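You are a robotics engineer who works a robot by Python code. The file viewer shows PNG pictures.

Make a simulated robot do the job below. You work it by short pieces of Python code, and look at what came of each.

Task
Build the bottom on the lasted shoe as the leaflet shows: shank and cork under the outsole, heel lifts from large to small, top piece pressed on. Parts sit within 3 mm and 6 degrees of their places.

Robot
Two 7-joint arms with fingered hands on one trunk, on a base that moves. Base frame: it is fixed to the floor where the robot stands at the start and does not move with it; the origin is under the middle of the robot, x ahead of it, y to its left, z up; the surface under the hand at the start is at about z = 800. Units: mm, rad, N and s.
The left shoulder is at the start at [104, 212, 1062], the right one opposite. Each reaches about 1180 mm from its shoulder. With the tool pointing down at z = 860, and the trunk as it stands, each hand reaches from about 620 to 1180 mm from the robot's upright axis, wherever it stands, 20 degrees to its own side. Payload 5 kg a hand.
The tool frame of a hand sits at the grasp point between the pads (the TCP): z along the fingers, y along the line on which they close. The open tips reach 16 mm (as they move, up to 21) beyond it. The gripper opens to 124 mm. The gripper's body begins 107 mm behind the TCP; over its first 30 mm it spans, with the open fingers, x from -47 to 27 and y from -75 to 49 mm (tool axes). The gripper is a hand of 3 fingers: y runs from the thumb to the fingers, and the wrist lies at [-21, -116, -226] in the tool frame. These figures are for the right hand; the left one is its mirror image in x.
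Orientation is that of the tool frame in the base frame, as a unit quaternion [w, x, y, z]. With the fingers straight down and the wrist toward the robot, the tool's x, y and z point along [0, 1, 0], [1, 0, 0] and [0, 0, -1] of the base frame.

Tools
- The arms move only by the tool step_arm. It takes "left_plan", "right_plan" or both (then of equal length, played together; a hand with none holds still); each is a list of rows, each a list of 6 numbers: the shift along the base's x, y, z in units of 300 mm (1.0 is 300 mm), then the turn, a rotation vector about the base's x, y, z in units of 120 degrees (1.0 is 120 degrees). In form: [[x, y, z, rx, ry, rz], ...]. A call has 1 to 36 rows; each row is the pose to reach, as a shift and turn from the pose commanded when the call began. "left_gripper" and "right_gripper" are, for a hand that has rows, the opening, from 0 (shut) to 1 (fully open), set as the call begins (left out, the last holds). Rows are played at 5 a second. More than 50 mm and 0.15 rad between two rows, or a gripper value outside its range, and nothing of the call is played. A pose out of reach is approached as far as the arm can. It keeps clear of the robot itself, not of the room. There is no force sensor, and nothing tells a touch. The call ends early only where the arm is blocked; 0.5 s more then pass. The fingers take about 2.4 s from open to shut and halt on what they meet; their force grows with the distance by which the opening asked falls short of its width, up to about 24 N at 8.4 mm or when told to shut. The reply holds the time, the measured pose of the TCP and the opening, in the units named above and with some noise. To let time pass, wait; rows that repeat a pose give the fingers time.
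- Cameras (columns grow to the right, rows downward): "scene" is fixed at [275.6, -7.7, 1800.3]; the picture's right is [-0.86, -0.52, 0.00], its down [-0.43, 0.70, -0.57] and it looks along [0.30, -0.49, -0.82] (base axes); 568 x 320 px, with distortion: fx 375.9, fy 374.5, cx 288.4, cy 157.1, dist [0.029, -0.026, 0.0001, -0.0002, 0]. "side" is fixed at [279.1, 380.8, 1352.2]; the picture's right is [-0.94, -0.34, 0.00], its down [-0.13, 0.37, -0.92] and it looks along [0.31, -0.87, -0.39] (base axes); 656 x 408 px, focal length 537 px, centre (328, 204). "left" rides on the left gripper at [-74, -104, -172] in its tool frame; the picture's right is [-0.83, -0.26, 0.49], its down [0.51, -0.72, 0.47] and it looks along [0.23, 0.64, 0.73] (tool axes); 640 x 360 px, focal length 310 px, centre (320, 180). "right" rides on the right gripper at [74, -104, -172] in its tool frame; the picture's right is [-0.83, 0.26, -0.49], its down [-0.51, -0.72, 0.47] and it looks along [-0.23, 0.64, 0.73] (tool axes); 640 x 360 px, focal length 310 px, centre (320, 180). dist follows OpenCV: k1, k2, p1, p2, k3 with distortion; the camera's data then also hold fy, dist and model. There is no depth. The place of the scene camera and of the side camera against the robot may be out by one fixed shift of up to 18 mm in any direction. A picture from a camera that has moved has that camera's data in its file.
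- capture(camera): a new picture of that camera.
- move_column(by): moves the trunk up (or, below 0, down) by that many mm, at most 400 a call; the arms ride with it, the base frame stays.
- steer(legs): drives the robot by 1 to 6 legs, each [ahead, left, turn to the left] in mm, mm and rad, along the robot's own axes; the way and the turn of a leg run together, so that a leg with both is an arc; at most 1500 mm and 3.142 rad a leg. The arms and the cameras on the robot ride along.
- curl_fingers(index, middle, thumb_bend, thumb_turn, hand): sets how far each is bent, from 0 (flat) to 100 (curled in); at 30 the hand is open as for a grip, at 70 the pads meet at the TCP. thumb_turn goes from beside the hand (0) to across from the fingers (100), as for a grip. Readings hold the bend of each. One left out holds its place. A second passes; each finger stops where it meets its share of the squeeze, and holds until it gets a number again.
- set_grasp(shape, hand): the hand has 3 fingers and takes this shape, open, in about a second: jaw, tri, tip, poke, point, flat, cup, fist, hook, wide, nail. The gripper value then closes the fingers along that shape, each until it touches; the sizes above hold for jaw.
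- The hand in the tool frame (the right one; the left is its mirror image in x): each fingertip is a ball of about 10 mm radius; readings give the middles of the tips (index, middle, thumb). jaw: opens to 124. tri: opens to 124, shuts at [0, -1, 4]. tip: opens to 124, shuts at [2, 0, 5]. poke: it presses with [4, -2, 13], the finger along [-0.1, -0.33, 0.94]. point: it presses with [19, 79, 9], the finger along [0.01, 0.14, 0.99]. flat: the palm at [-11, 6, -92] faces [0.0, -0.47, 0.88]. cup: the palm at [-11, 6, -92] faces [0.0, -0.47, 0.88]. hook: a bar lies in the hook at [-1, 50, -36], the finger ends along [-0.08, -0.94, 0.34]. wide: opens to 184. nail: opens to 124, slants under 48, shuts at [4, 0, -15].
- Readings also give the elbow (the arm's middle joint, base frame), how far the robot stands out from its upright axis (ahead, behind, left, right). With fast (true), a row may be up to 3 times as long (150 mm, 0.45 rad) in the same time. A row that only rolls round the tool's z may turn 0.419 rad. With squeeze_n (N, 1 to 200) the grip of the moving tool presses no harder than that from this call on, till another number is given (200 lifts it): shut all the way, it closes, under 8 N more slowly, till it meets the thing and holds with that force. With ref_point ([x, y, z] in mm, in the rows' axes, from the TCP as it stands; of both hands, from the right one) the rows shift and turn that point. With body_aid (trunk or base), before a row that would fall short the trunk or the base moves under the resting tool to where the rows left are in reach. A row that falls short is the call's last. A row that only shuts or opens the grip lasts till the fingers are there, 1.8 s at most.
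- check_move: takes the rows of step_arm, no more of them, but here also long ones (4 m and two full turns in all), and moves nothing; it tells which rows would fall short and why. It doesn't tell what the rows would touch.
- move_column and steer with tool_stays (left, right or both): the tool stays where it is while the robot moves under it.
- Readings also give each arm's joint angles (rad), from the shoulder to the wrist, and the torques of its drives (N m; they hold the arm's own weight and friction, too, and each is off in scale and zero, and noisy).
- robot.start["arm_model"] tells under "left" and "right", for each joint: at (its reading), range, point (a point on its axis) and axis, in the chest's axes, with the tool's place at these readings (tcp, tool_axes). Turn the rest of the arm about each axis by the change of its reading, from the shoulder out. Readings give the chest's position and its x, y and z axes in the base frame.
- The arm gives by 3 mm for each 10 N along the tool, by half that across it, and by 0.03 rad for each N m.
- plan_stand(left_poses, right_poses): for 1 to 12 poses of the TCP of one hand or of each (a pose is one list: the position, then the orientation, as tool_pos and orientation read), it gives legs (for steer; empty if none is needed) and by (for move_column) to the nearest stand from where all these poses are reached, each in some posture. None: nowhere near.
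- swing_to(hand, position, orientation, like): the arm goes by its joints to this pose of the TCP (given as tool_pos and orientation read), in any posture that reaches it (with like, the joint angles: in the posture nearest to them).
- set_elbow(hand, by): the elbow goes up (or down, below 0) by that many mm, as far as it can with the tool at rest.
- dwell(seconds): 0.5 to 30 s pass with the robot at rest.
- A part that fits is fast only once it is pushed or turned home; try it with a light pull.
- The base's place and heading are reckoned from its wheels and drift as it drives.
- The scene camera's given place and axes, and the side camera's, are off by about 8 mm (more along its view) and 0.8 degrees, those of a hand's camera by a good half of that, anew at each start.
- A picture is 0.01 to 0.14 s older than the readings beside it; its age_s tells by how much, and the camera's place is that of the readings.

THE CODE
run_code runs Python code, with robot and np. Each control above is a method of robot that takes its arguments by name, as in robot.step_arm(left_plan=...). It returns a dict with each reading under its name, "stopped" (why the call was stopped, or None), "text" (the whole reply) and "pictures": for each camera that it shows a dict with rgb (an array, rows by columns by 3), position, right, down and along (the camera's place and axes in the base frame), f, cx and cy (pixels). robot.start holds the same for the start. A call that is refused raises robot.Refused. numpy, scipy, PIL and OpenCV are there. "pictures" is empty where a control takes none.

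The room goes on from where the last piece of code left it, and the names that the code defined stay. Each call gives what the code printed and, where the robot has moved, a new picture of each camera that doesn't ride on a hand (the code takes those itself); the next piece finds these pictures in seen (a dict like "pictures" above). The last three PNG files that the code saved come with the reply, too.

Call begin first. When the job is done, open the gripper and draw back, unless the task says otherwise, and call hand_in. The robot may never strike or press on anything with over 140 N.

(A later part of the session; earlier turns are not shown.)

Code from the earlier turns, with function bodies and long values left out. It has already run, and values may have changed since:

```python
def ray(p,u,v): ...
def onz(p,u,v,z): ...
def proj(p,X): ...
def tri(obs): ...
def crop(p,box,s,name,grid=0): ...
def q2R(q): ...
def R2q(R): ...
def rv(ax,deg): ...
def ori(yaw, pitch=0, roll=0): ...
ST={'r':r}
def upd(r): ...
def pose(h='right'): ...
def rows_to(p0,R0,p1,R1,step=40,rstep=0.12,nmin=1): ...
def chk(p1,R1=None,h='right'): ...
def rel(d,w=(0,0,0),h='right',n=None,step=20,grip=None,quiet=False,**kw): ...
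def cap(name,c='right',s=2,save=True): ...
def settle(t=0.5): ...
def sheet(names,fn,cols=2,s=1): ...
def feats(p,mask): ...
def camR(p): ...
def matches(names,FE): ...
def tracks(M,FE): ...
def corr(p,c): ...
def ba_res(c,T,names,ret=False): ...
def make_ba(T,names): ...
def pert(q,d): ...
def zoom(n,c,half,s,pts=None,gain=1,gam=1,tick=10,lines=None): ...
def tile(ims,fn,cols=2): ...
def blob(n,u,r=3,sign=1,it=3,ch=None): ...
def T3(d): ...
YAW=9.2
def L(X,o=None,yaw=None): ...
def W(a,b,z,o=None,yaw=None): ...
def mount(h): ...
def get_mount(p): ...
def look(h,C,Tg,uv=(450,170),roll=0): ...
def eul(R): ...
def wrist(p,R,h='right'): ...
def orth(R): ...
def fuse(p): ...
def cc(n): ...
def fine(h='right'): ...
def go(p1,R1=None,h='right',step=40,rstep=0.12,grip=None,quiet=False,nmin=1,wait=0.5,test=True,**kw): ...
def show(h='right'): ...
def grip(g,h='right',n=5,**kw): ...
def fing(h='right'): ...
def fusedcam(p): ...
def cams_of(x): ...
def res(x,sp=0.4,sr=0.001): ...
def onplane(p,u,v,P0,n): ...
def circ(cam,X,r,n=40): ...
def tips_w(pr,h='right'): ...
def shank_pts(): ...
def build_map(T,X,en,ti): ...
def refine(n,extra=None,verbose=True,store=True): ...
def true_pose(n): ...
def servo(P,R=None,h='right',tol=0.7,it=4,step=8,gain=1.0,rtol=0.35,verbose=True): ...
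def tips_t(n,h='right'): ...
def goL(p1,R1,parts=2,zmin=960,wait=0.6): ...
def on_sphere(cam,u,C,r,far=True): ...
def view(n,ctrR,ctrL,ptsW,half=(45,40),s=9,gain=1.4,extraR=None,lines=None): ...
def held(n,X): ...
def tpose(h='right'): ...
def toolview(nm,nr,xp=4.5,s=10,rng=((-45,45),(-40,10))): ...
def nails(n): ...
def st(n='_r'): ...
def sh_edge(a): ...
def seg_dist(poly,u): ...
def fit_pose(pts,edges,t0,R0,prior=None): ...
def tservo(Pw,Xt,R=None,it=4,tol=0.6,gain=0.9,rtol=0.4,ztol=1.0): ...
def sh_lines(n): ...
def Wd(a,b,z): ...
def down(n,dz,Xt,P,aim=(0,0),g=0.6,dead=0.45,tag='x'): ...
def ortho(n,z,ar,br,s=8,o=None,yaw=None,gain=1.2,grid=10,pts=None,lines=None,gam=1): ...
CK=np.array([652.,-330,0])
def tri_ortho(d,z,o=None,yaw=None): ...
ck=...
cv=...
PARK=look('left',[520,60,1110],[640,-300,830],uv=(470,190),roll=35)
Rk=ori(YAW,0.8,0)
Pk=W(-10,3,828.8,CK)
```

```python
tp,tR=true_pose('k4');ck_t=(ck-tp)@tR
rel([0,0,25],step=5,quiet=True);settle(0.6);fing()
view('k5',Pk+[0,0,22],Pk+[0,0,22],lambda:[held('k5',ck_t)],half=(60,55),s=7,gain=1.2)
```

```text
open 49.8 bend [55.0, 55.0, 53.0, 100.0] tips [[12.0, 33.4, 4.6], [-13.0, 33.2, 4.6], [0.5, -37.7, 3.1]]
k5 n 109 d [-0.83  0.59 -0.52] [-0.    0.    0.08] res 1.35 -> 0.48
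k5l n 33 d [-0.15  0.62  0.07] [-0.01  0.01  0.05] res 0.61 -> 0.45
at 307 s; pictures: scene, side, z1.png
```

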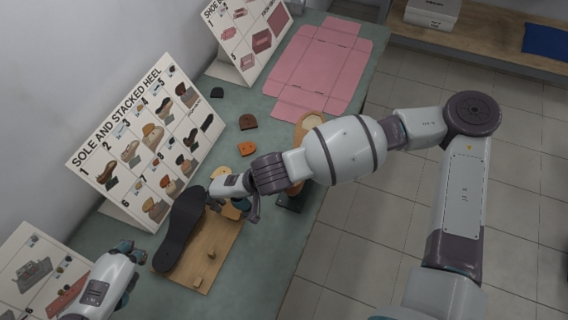

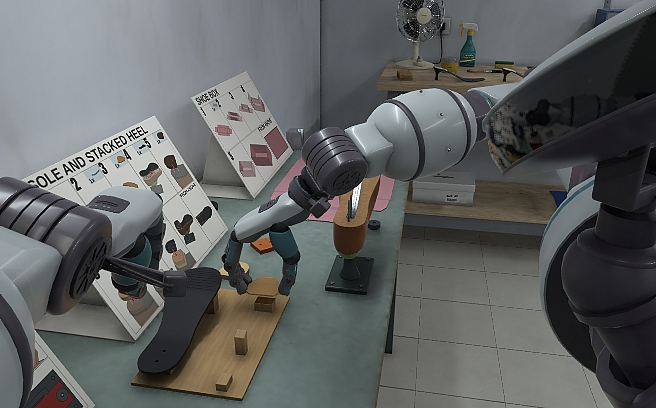

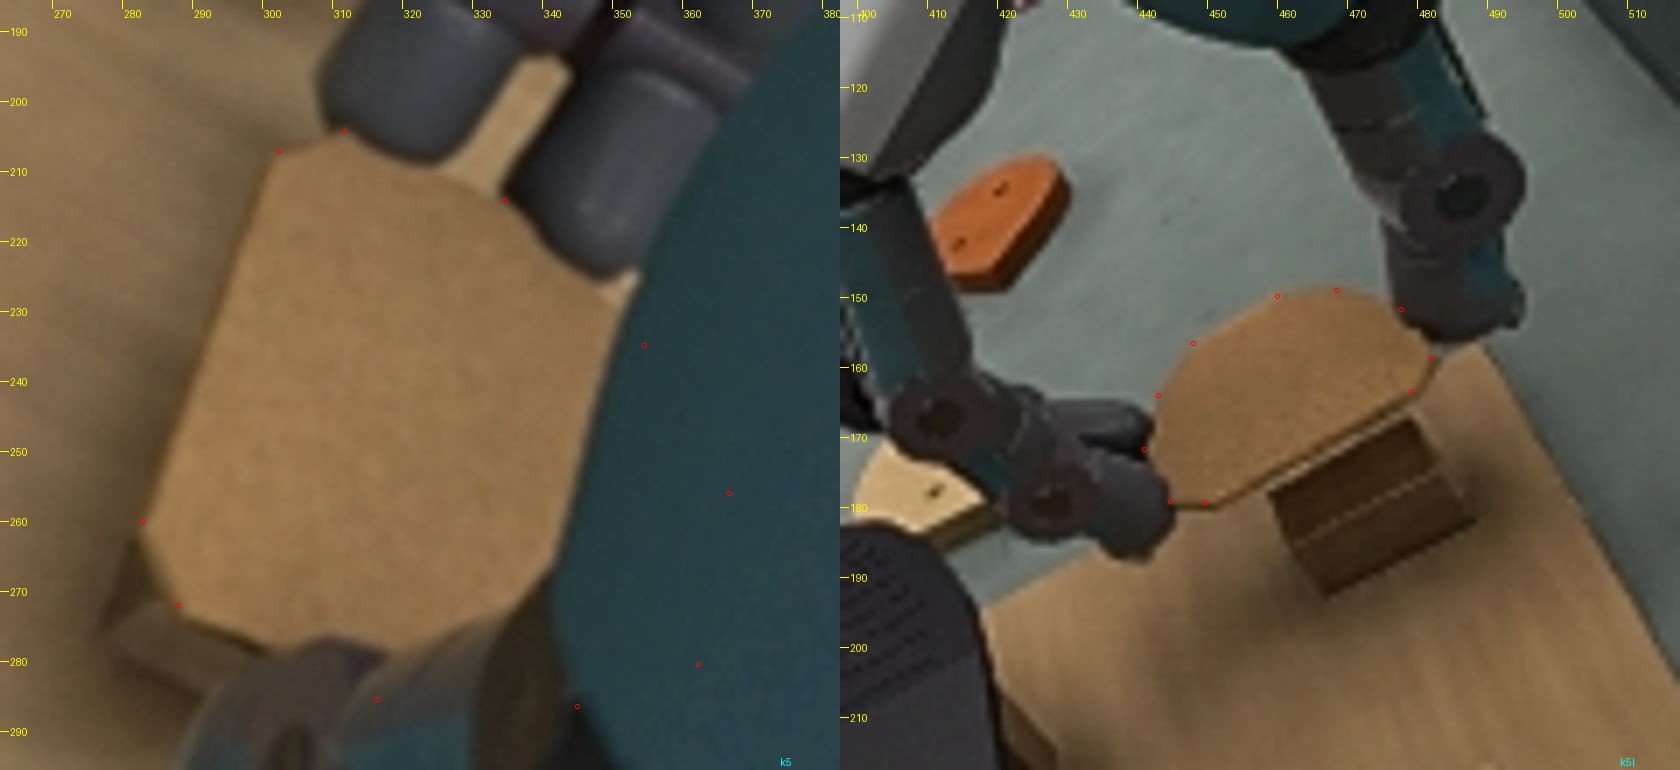

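```python
ck_t2=ck_t+[0,-0.6,0]
A=ck_t2@Rk.T;A0=A-A.mean(0);B0=cv-cv.mean(0)
ang=np.degrees(np.arctan2((A0[:,0]*B0[:,1]-A0[:,1]*B0[:,0]).sum(),(A0[:,:2]*B0[:,:2]).sum()));print('turn',ang)
Rk2=rv([0,0,1],ang)@Rk;ckc_t=ck_t2.mean(0);cvc=cv.mean(0);print(L(cvc),ckc_t)
Pc=cvc-Rk2@ckc_t;print('TCP when seated',Pc)
go(Pk+[10,0,220],Rk,step=25,quiet=True)
go([600,-560,1050],Rk2,step=25,quiet=True)
go(Pc+[0,0,40],Rk2,step=12)
OBk=look('left',[505,-240,1140],[548,-590,985],uv=(470,180),roll=30)
goL(*OBk,parts=3)
rel([0,0,-12],step=3,quiet=True);settle(0.5)
tservo(cvc+[0,0,18],ckc_t,Rk2,it=2,tol=0.7,ztol=1.5,gain=0.8)
view('k6',cvc+[0,0,8],cvc+[0,0,8],lambda:[held('k6',ck_t2),cv],half=(65,60),s=7,gain=1.2)
```

```text
turn -0.918746365968196
[   3.53 -146.79  976.19] [-6.5  -0.62  7.14]
TCP when seated [ 557.56 -615.01  983.34]
right t 315.0 pos [ 560.72 -614.46 1022.22] yaw,roll,pitch [ 8.51 -0.01  0.87] open 49.8 q [ 0.3   1.33  0.98  1.92  1.52 -1.56  0.03] elb [92.0, -685.5, 979.1]
left t 319.3 pos [ 630.37 -400.7  1078.92] yaw,roll,pitch [-74.95   2.73  38.25] open 11.9 q [ 2.38  0.19 -1.48  1.8   0.98 -0.47  0.75] elb [574.1, 266.4, 1141.1]
 err(a,b,z) [-3.84  1.13 -8.61] [ 0.05  0.07 -0.32]
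 err(a,b,z) [-0.06 -1.13 -0.63] [ 0.04  0.06 -0.33]
 err(a,b,z) [-0.56 -0.39 -0.32] [ 0.05  0.1  -0.31]
k6 n 194 d [-0.03 -0.55  0.19] [-0.09 -0.    0.12] res 0.43 -> 0.3
k6l n 64 d [ 0.29 -0.48 -0.48] [-0.03  0.06  0.  ] res 0.7 -> 0.37
at 324 s; pictures: scene, side, z1.png
```

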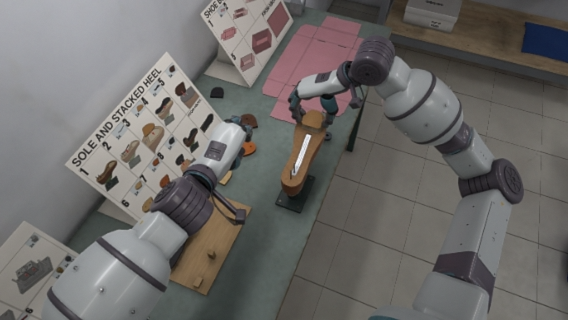

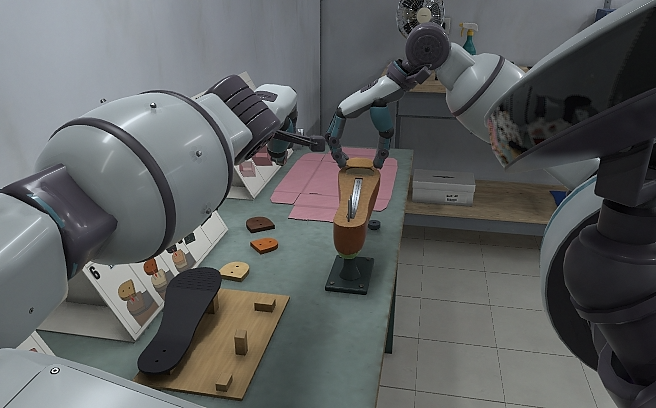

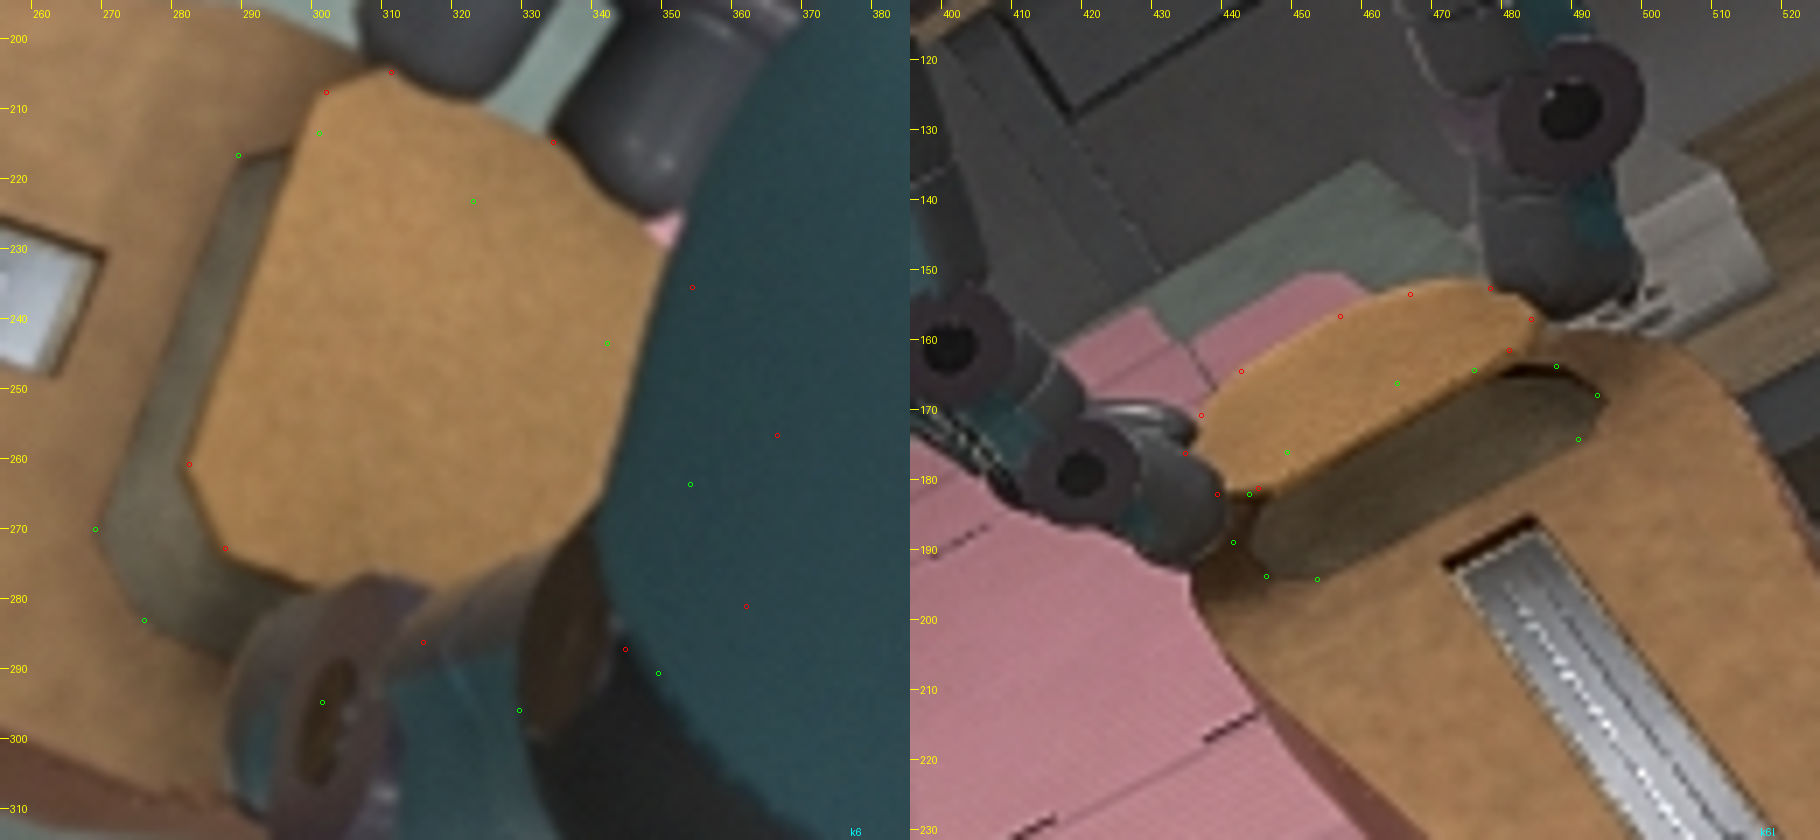

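```python
ms=down(3,2.6,ckc_t,cvc,np.array([0.,0.]),tag='k7',g=0.7,dead=0.35)
view('k7',cvc+[0,0,5],cvc+[0,0,5],lambda:[held('k7',ck_t2),cv],half=(65,60),s=7,gain=1.2)
print([L(X) for X in tips_t('k7')])
```

```text
k7_0 [-0.46 -0.17 16.78] open 49.1 tq [0.28 0.18 1.92 0.1 ]
k7_1 [-0.31 -0.09 13.3 ] open 49.1 tq [0.58 0.01 1.5  0.17]
k7_2 [-0.06  0.11 12.09] open 48.9 tq [0.15 0.25 1.14 0.01]
k7 n 178 d [ 1.07 -0.88  0.34] [ 0.02 -0.02  0.11] res 0.72 -> 0.31
k7l n 72 d [ 0.47 -0.84 -0.48] [-0.05  0.07  0.03] res 0.71 -> 0.3
[array([  36.65, -127.75,  990.69]), array([  36.3 , -152.25,  990.51]), array([ -33.89, -138.63,  992.58])]
at 327 s; pictures: scene, side, z1.png
```

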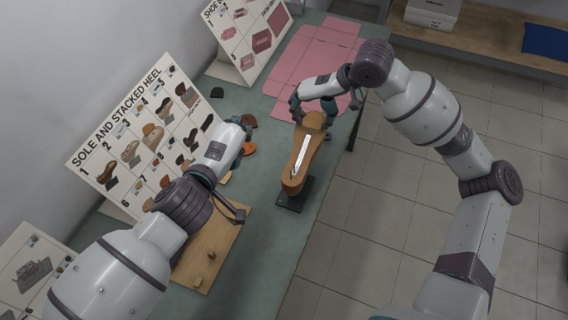

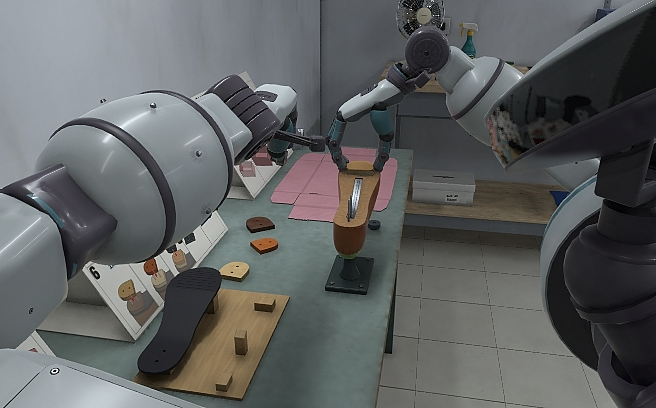

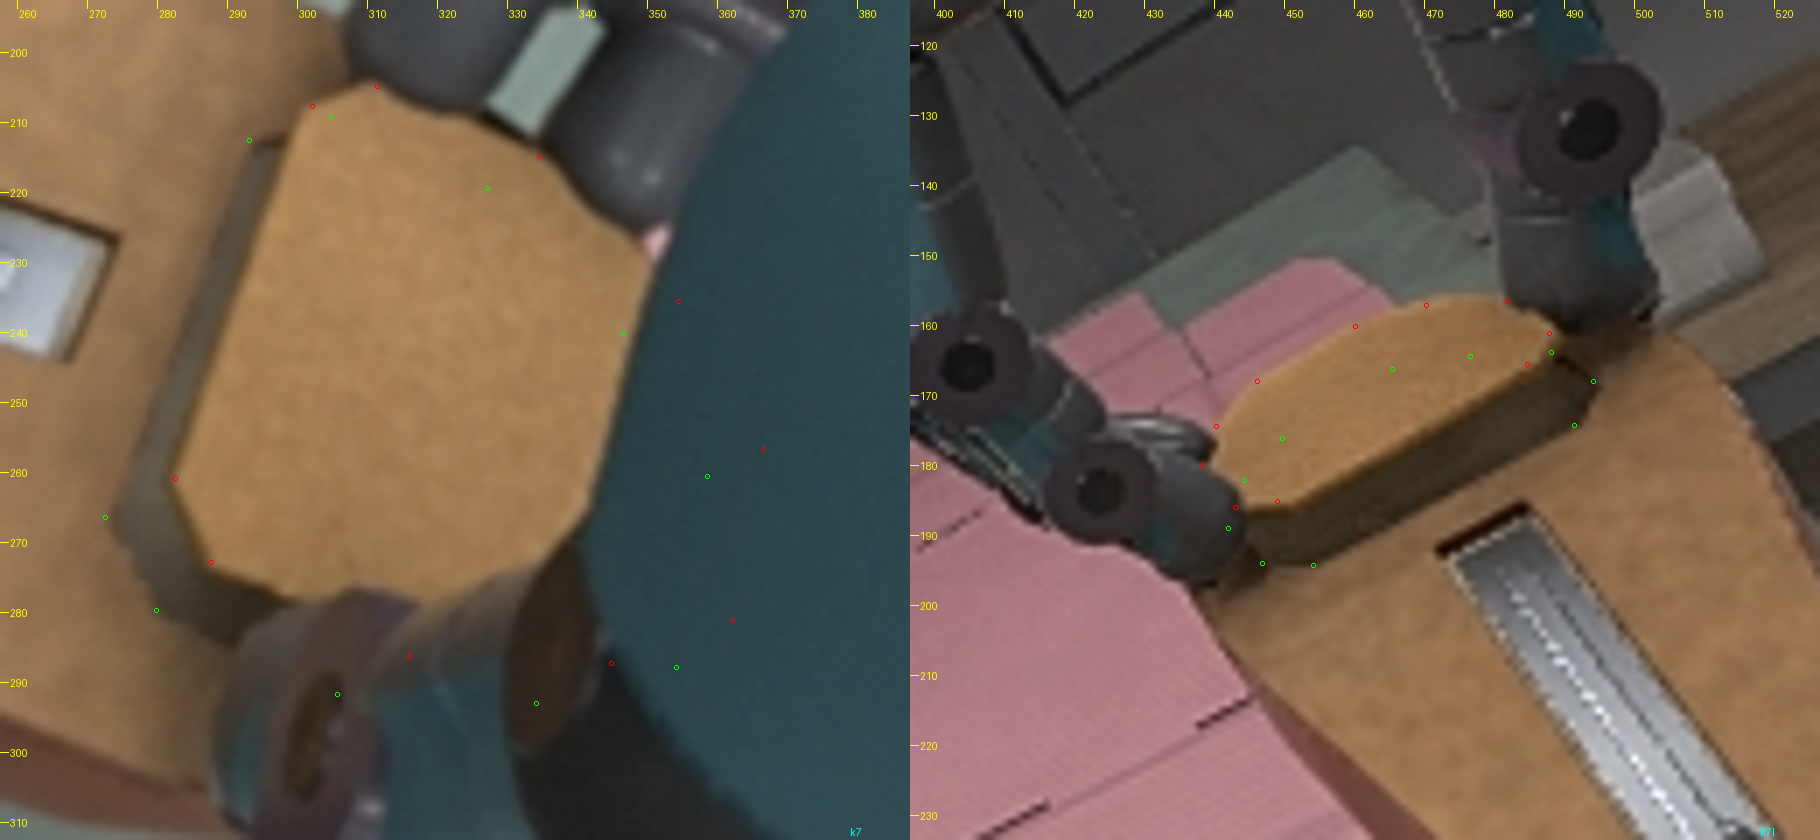

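```python
rel([0,0,1.0],quiet=True);settle(0.5);t,R=st();print(L(t+R@ckc_t)-L(cvc),np.array(ST['r']['right_joint torques'])[3:])
grip(0.52,n=5);fing();settle(0.5)
rel([0,0,25],step=8,quiet=True);settle(0.5)
view('k8',cvc,cvc,lambda:[cv],half=(65,60),s=7,gain=1.2)
```

```text
[ 0.81  0.53 11.98] [2.35 0.28 1.83 0.18]
open 64.4 bend [49.0, 49.0, 49.0, 100.0] tips [[13.0, 42.6, 4.7], [-12.4, 41.1, 6.0], [0.4, -43.6, 2.8]]
k8 n 188 d [-0.04 -0.01 -0.72] [ 0.03 -0.    0.04] res 0.6 -> 0.33
k8l n 70 d [ 0.44 -0.68 -0.42] [-0.06  0.08  0.02] res 0.69 -> 0.34
at 332 s; pictures: scene, side, z1.png
```

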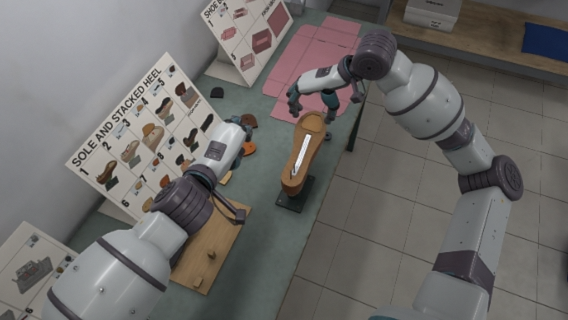

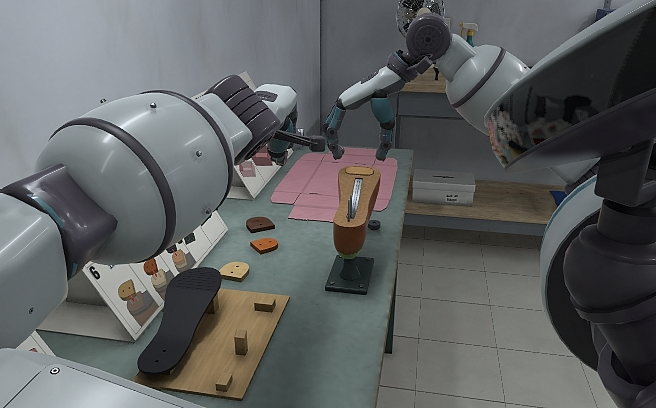

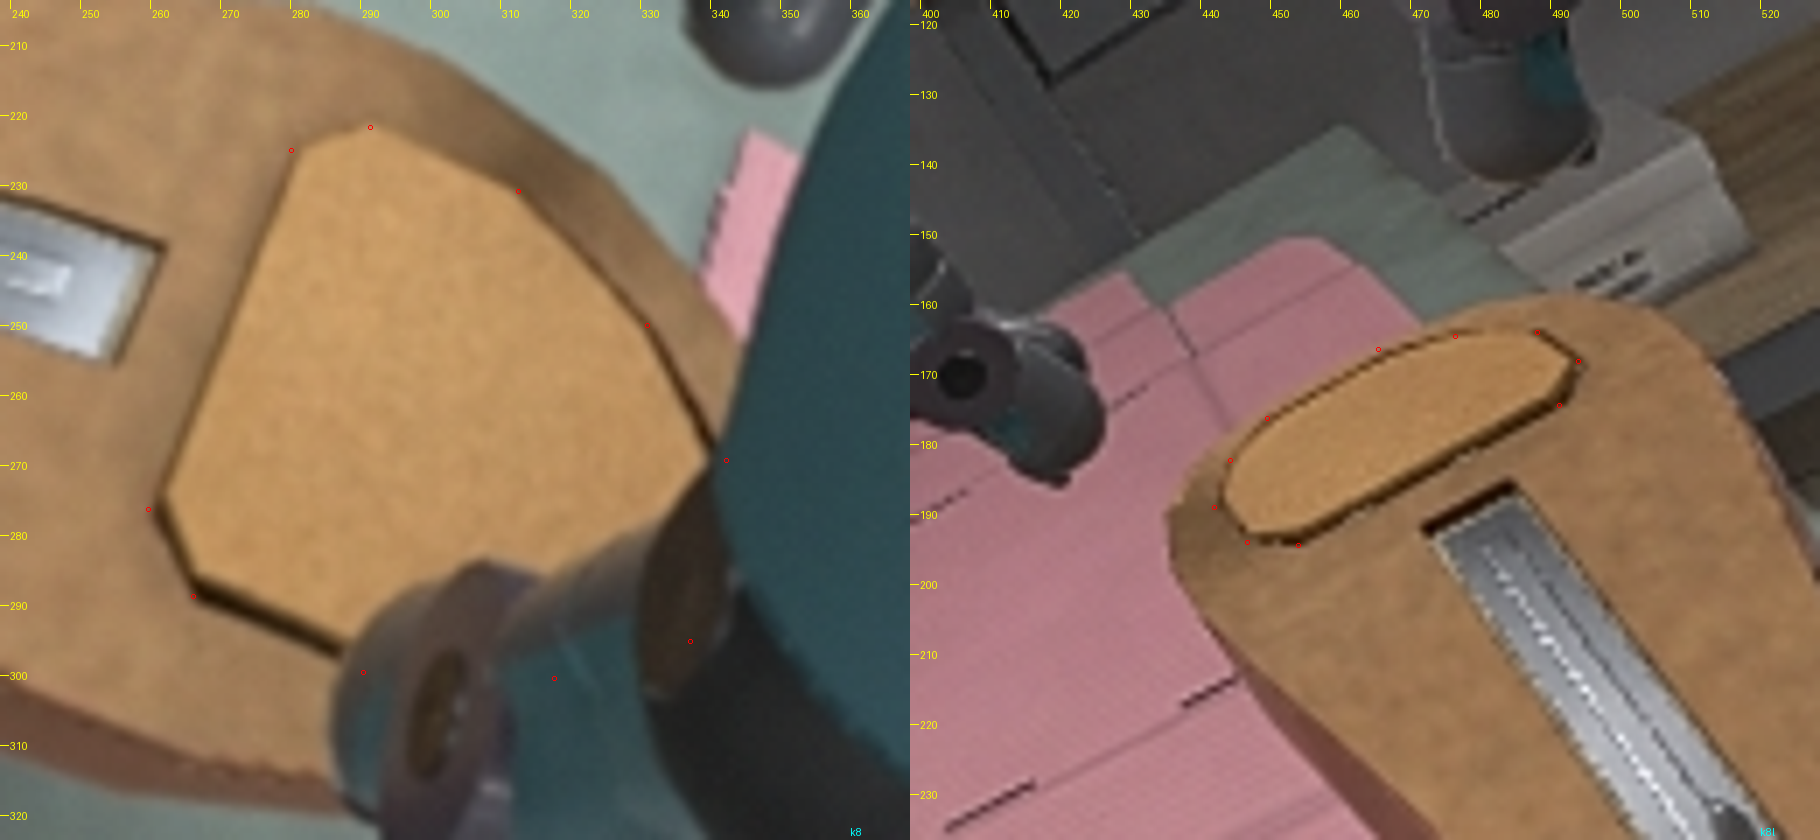

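```python
go([570,-700,1060],ori(10,-5),quiet=True);cap('k9',save=False);refine('k9')
go([610,-700,1050],ori(10,-25,-10),quiet=True);cap('k10',save=False);refine('k10');cap('k10l','left',save=False);refine('k10l')
tile([ortho(n,977,(-45,50),(-205,-100),6) for n in('k9','k10','k8','k10l')],'z1.png',2)
```

```text
k9 n 130 d [ 0.34 -0.44  0.49] [-0.   -0.02  0.03] res 0.57 -> 0.31
k10 n 24 d [0.32 0.14 0.04] [ 0.01 -0.02 -0.01] res 0.63 -> 0.42
k10l n 70 d [ 0.32 -0.69 -0.43] [-0.05  0.07  0.02] res 0.67 -> 0.3
at 336 s; pictures: scene, side, z1.png
```

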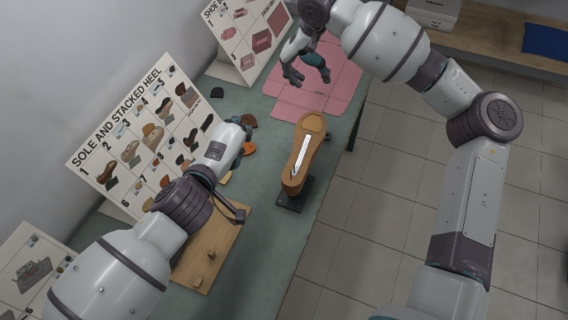

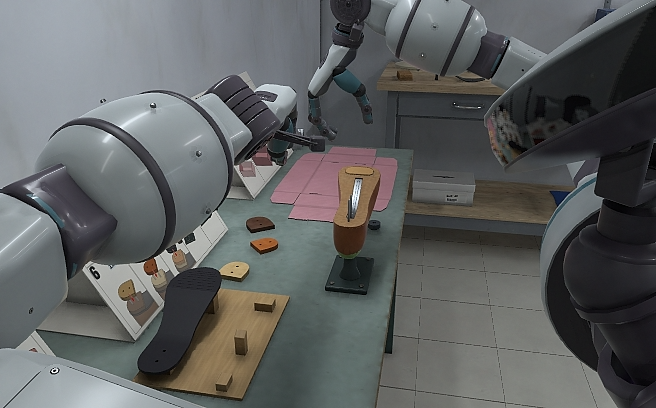

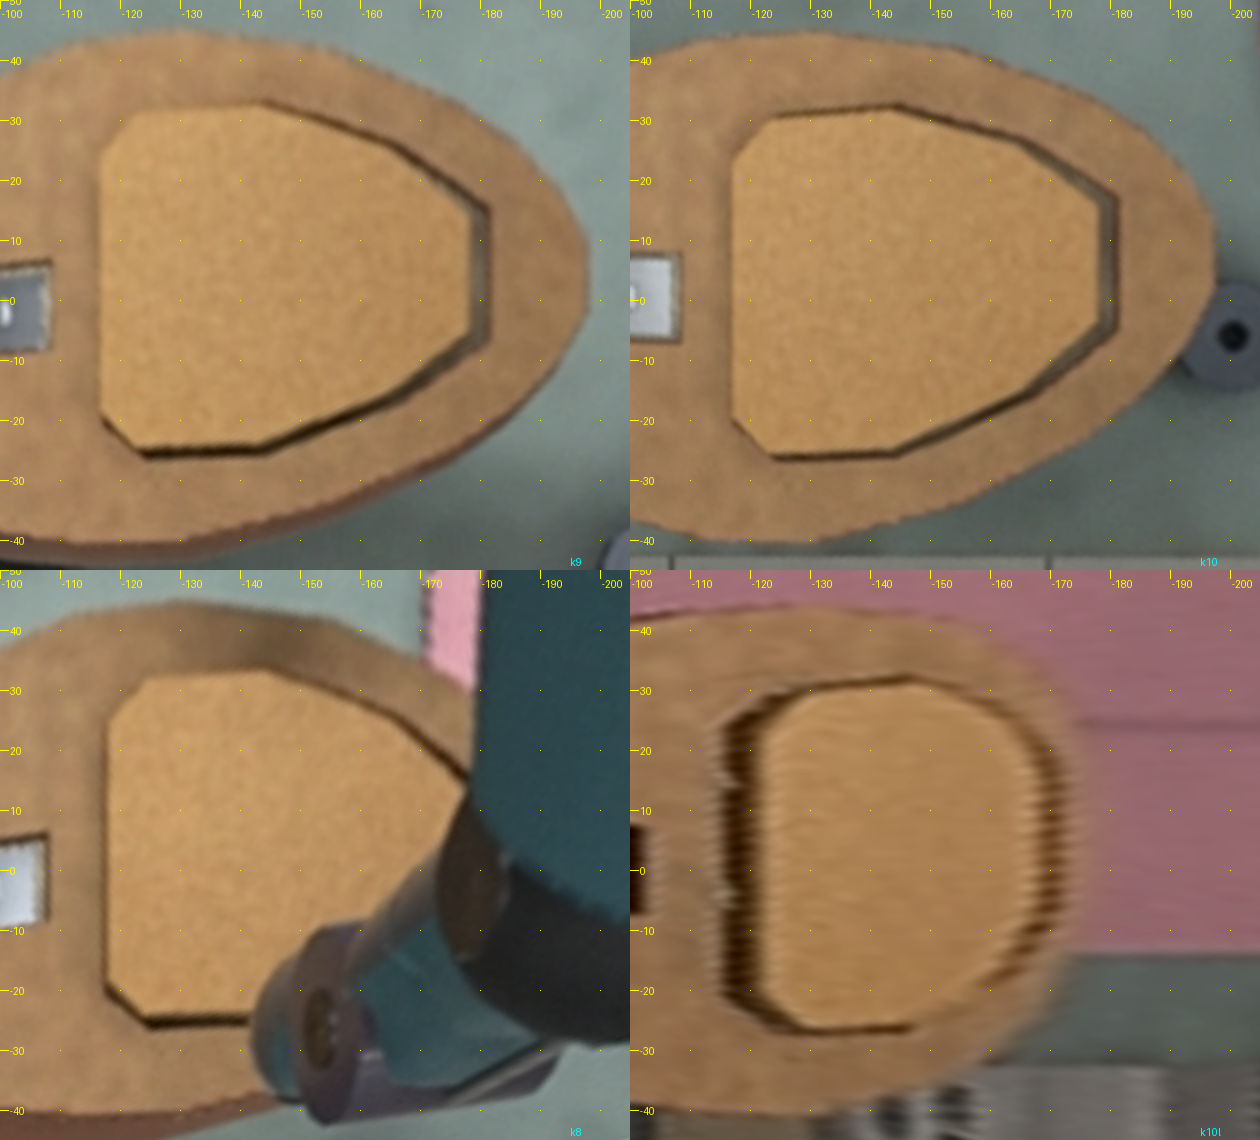

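```python
go([560,-610,1040],ori(YAW,0),quiet=True)
upd(robot.set_grasp(shape='poke',hand='right'));settle(0.8);fing()
f=np.array(ST['r']['right_fingertips']);tipT=f[0].copy();print(tipT)
Rp=ori(YAW,0)
Cp=W(2,-130,979.3+9.3)   # ball centre at touch
go(Cp+[0,0,14]-Rp@tipT,Rp,step=10,quiet=True)
rel([0,0,-6],step=2,quiet=True);settle(0.5)
tservo(Cp+[0,0,4],tipT,Rp,it=1,tol=1,ztol=1)
view('k11',cvc,cvc,lambda:[cv],half=(65,60),s=7,gain=1.2,lines=None)
print(np.array(ST['r']['right_joint torques']))
```

```text
open 0.0 bend [71.0, 93.0, 100.0, 100.0] tips [[4.7, -0.2, 3.9], [-13.2, -4.3, -55.9], [8.3, -4.8, -48.4]]
[ 4.7 -0.2  3.9]
 err(a,b,z) [ 0.08  2.4  -4.94] [-0.32  0.04 -0.07]
 err(a,b,z) [-1.41  0.23  0.43] [-0.34  0.06 -0.06]
k11 n 182 d [-0.41 -0.63  0.64] [ 0.03 -0.03  0.05] res 0.56 -> 0.3
k11l n 70 d [ 0.25 -0.57 -0.4 ] [-0.03  0.05 -0.  ] res 0.7 -> 0.35
[13.28 27.86 11.12  0.93  0.03  1.54  0.19]
at 344 s; pictures: scene, side, z1.png
```

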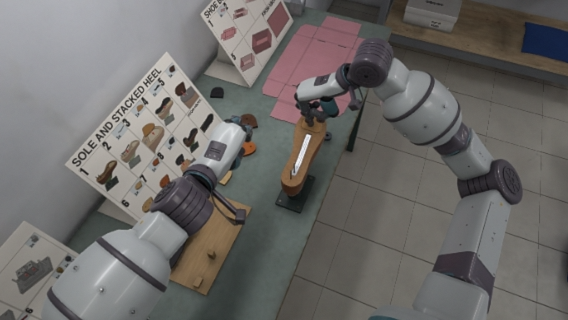

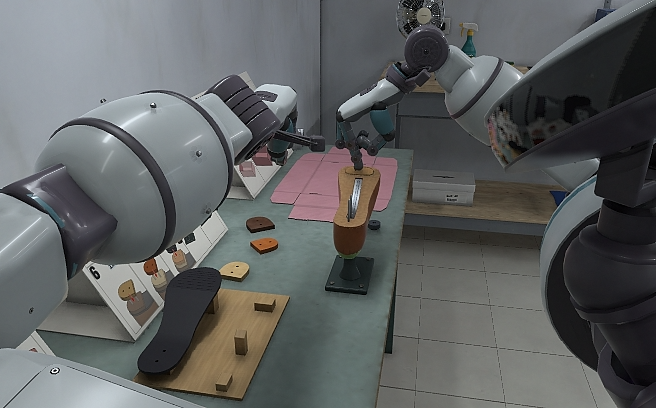

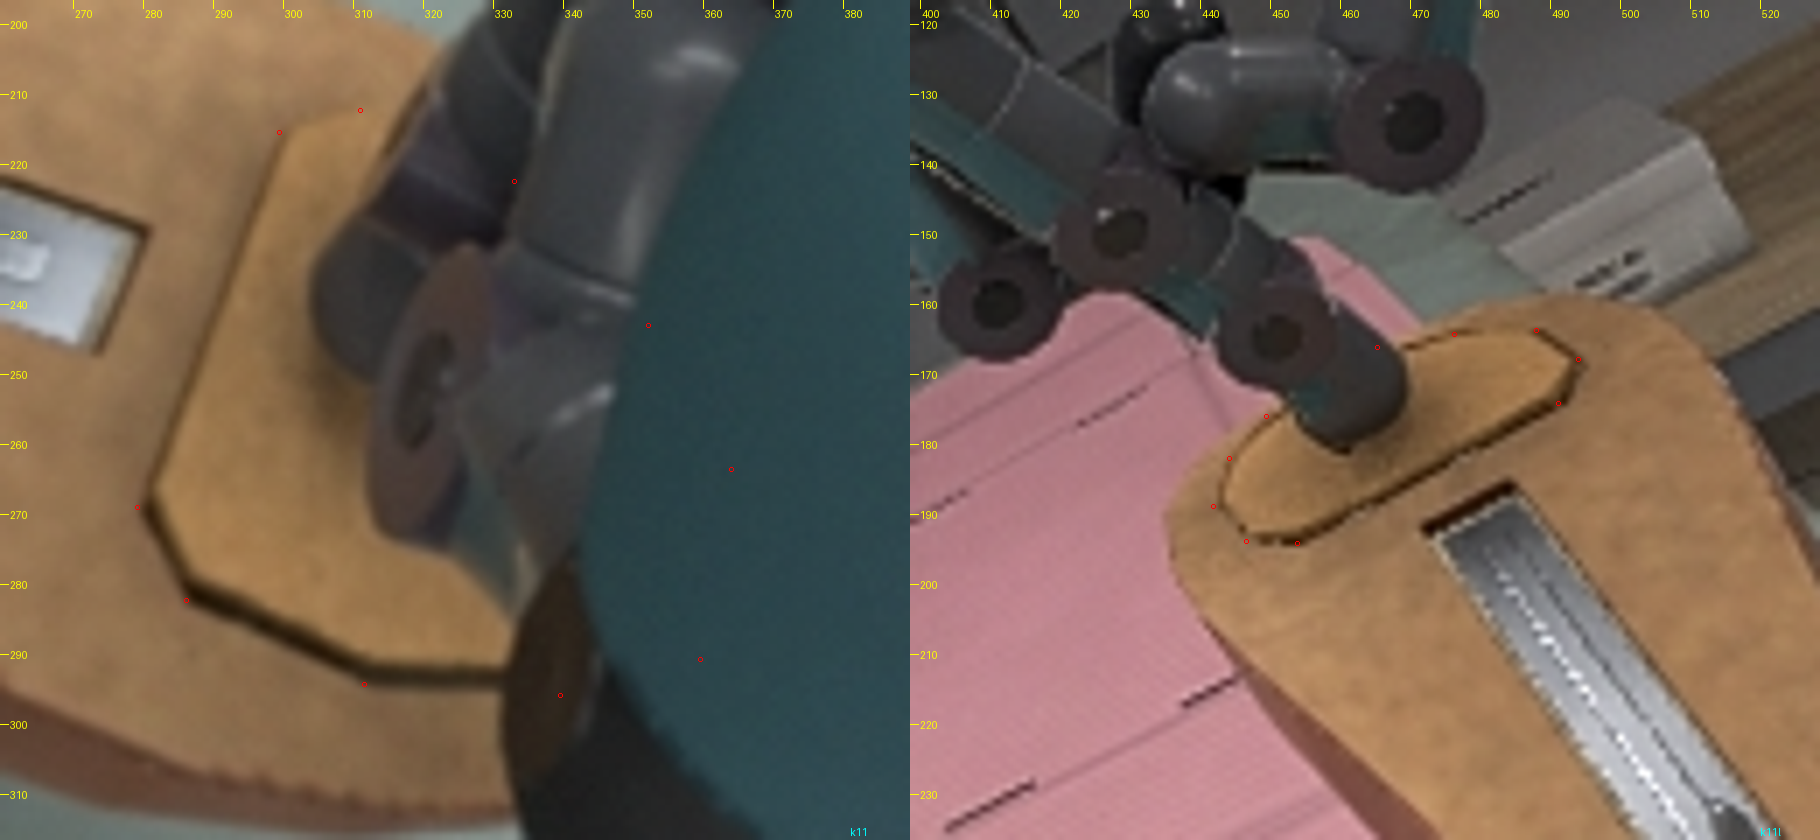

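```python
Rp=ori(YAW,20)
go(Cp+[0,0,12]-Rp@tipT,Rp,rstep=0.06,quiet=True)
rel([0,0,-5],step=2,quiet=True);settle(0.5)
tservo(Cp+[0,0,3],tipT,Rp,it=1,tol=1,ztol=1)
def tq(n=3,h='right'):
    a=[np.array(ST['r'][h+'_joint torques'])]
    for i in range(n-1): settle(0.5);a.append(np.array(ST['r'][h+'_joint torques']))
    return np.mean(a,0)
T0=tq(3);print(T0)
for k in range(7):
    rel([0,0,-1.0],quiet=True);settle(0.5);Tq=tq(2);t,R=st();print(k,L(t+R@tipT),(Tq-T0)[[0,1,3,4,5]])
    if abs((Tq-T0)[5])>0.4: break
view('k12',cvc,cvc,lambda:[cv],half=(65,60),s=7,gain=1.2)
```

```text
err(a,b,z) [ 1.24  0.11 -4.96] [-0.06  0.07  0.  ]
 err(a,b,z) [ 0.32 -0.17 -0.87] [-0.1   0.11  0.  ]
[ 8.34 26.4  10.09  3.23  0.48  2.15  0.07]
0 [   1.65 -129.63  991.27] [-0.33  0.8   0.8  -0.08  0.08]
1 [   0.63 -129.82  990.08] [-0.29 -0.36  0.25 -0.09 -0.06]
2 [   0.55 -130.27  989.37] [-0.09  0.56  0.1  -0.08 -0.24]
3 [   0.06 -129.52  989.51] [-2.15 -0.81 -0.15 -0.13 -1.31]
k12 n 295 d [-1.46 -0.89  0.6 ] [0.03 0.04 0.03] res 0.45 -> 0.36
k12l n 84 d [ 0.32 -0.7  -0.55] [-0.05  0.09  0.02] res 0.82 -> 0.34
at 356 s; pictures: scene, side, z1.png
```

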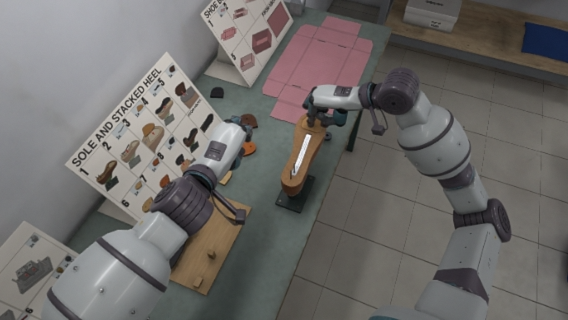

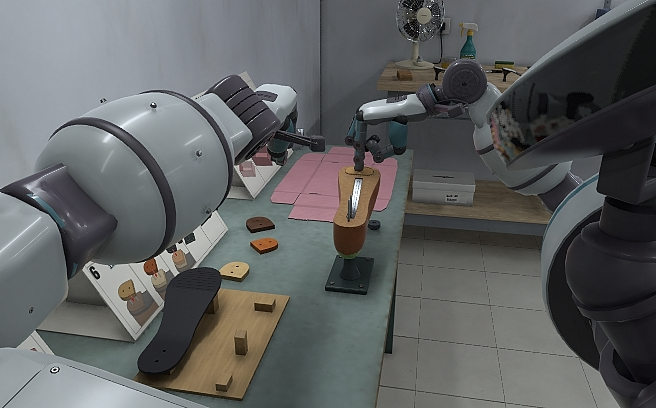

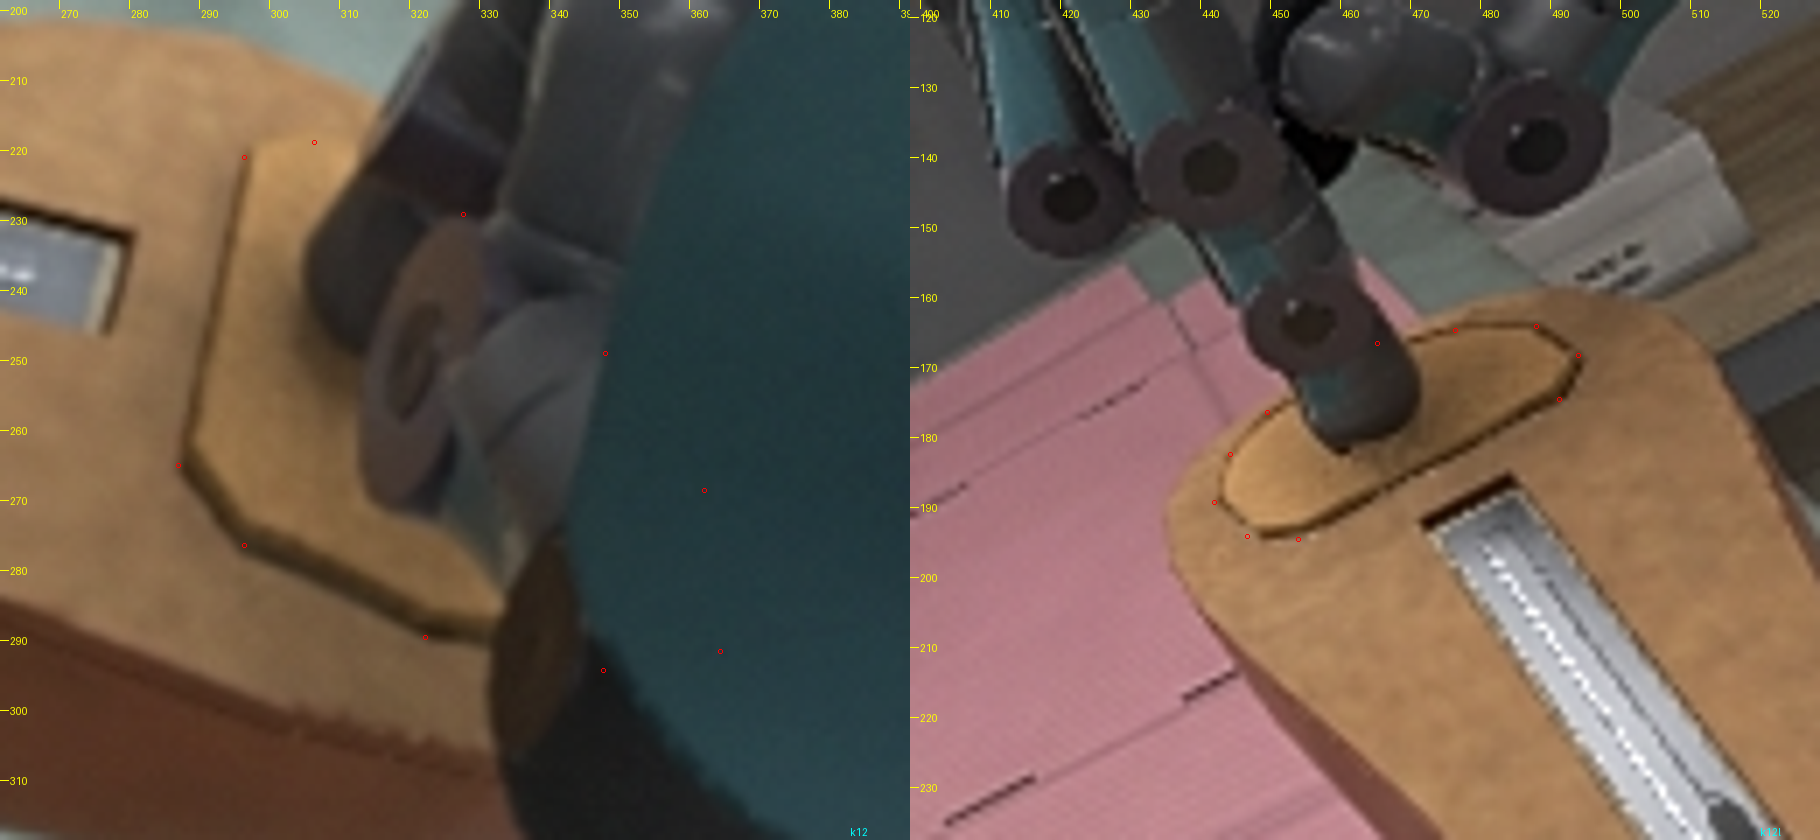

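```python
rel(Wd(-0.3,-3,0.2),step=1,quiet=True);settle(0.5);Tq=tq(2);t,R=st();print(L(t+R@tipT),(Tq-T0)[[0,1,3,4,5]])
view('k13',cvc,cvc,lambda:[cv],half=(65,60),s=7,gain=1.2)
```

```text
[  -0.18 -132.91  989.1 ] [-2.63 -0.08 -0.32 -0.63 -1.07]
k13 n 289 d [ 0.15 -0.81  0.04] [-0.14 -0.05  0.1 ] res 0.49 -> 0.33
k13l n 73 d [ 0.31 -0.64 -0.56] [-0.05  0.08  0.01] res 0.78 -> 0.29
at 359 s; pictures: scene, side, z1.png
```

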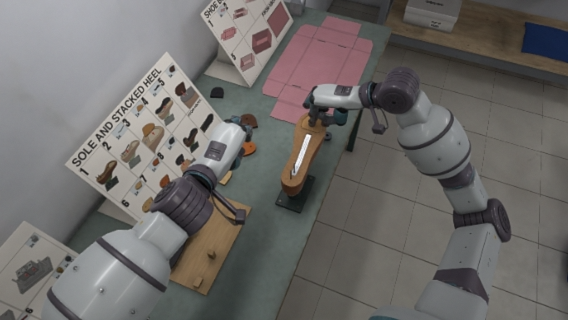

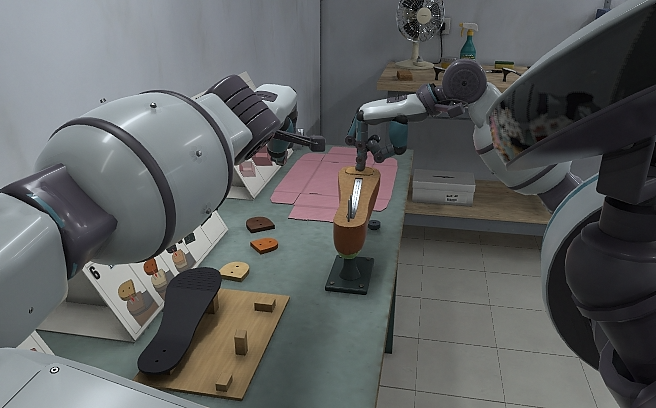

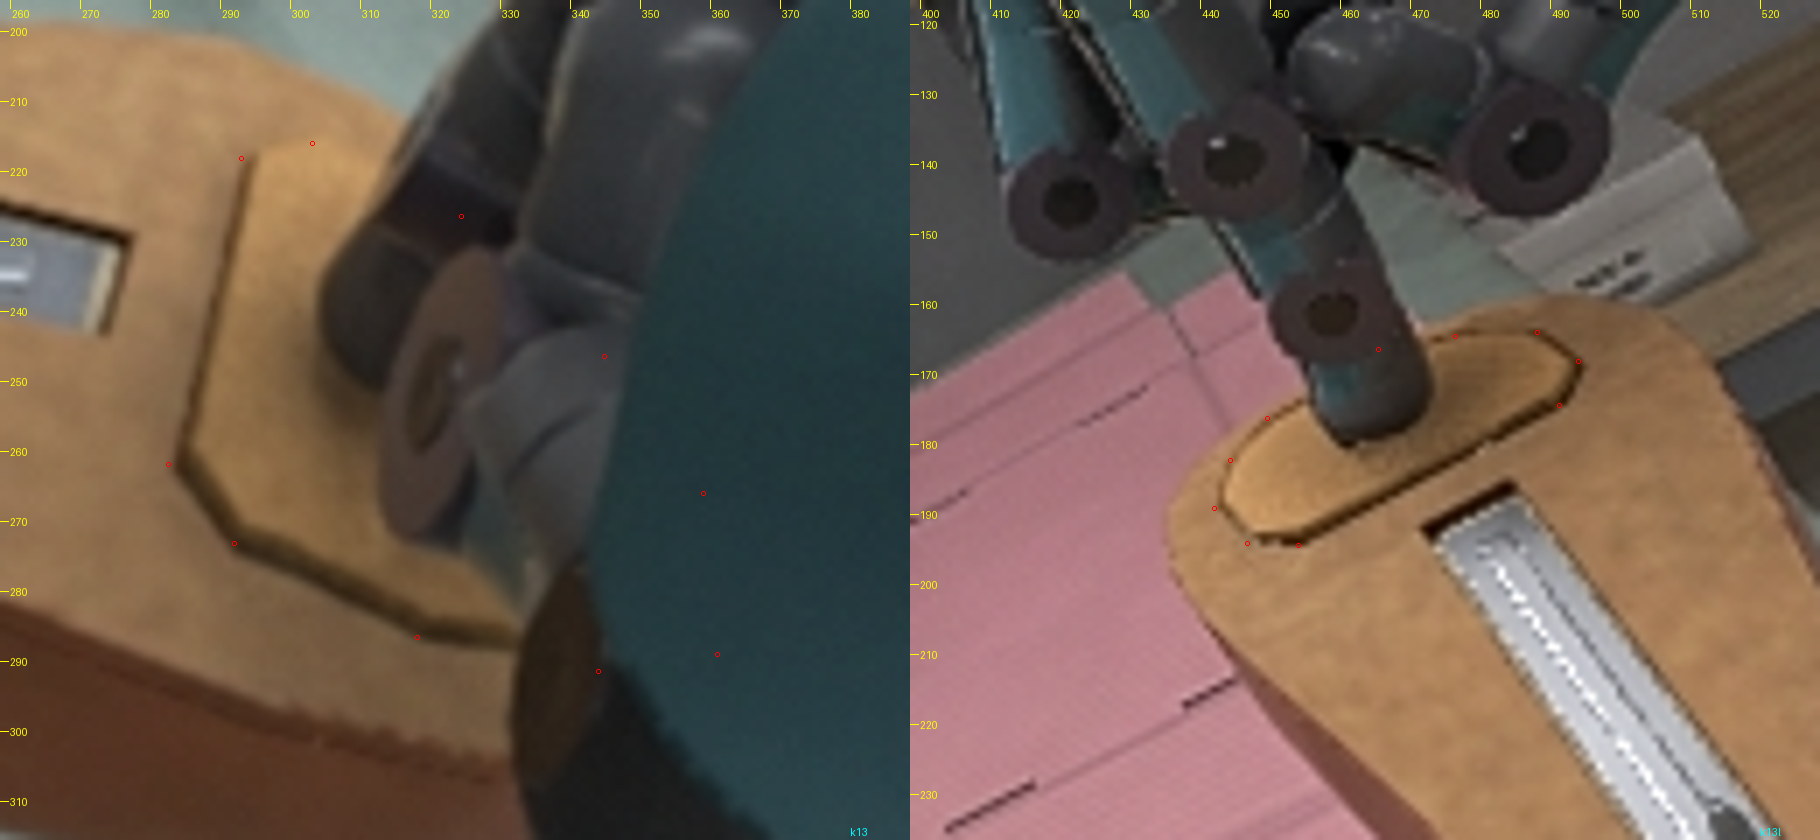

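```python
rel([0,0,8],step=3,quiet=True)
Cq=W(2,-104.5,976.8+9.3)
go(Cq+[0,0,8]-Rp@tipT,Rp,step=6,quiet=True)
rel([0,0,-3],step=1.5,quiet=True);settle(0.5)
tservo(Cq,tipT,Rp,it=3,tol=1,ztol=0.5,gain=0.8)
T0=tq(2);ims=[]
for k in range(5):
    rel(Wd(0,-1.9,0),quiet=True);settle(0.5);Tq=tq(1);t,R=st();print(k,L(t+R@tipT),(Tq-T0)[[0,1,3,4,5]])
    cap('k14l','left',save=False);ims.append(zoom('k14l',(468,182),(35,25),8,gain=1.3))
tile(ims,'z1.png',3)
```

```text
err(a,b,z) [-0.13 -0.67 -3.92] [-0.07  0.09  0.04]
 err(a,b,z) [-0.68  0.42 -2.13] [-0.04  0.06  0.02]
 err(a,b,z) [-0.62  0.5   0.25] [-0.08  0.1   0.  ]
0 [   2.44 -107.65  986.06] [-1.23  0.3  -0.63 -0.09  0.04]
1 [   1.66 -109.37  986.17] [ 0.13 -0.34  0.23  0.11 -0.12]
2 [   1.3  -110.63  986.02] [-0.98 -1.75 -1.83  0.13 -0.22]
3 [   2.19 -112.84  987.12] [-1.3  -0.12 -1.12  0.05 -0.06]
4 [   2.24 -113.74  986.01] [-0.6   0.81  0.56 -0.13 -0.22]
at 371 s; pictures: scene, side, z1.png
```

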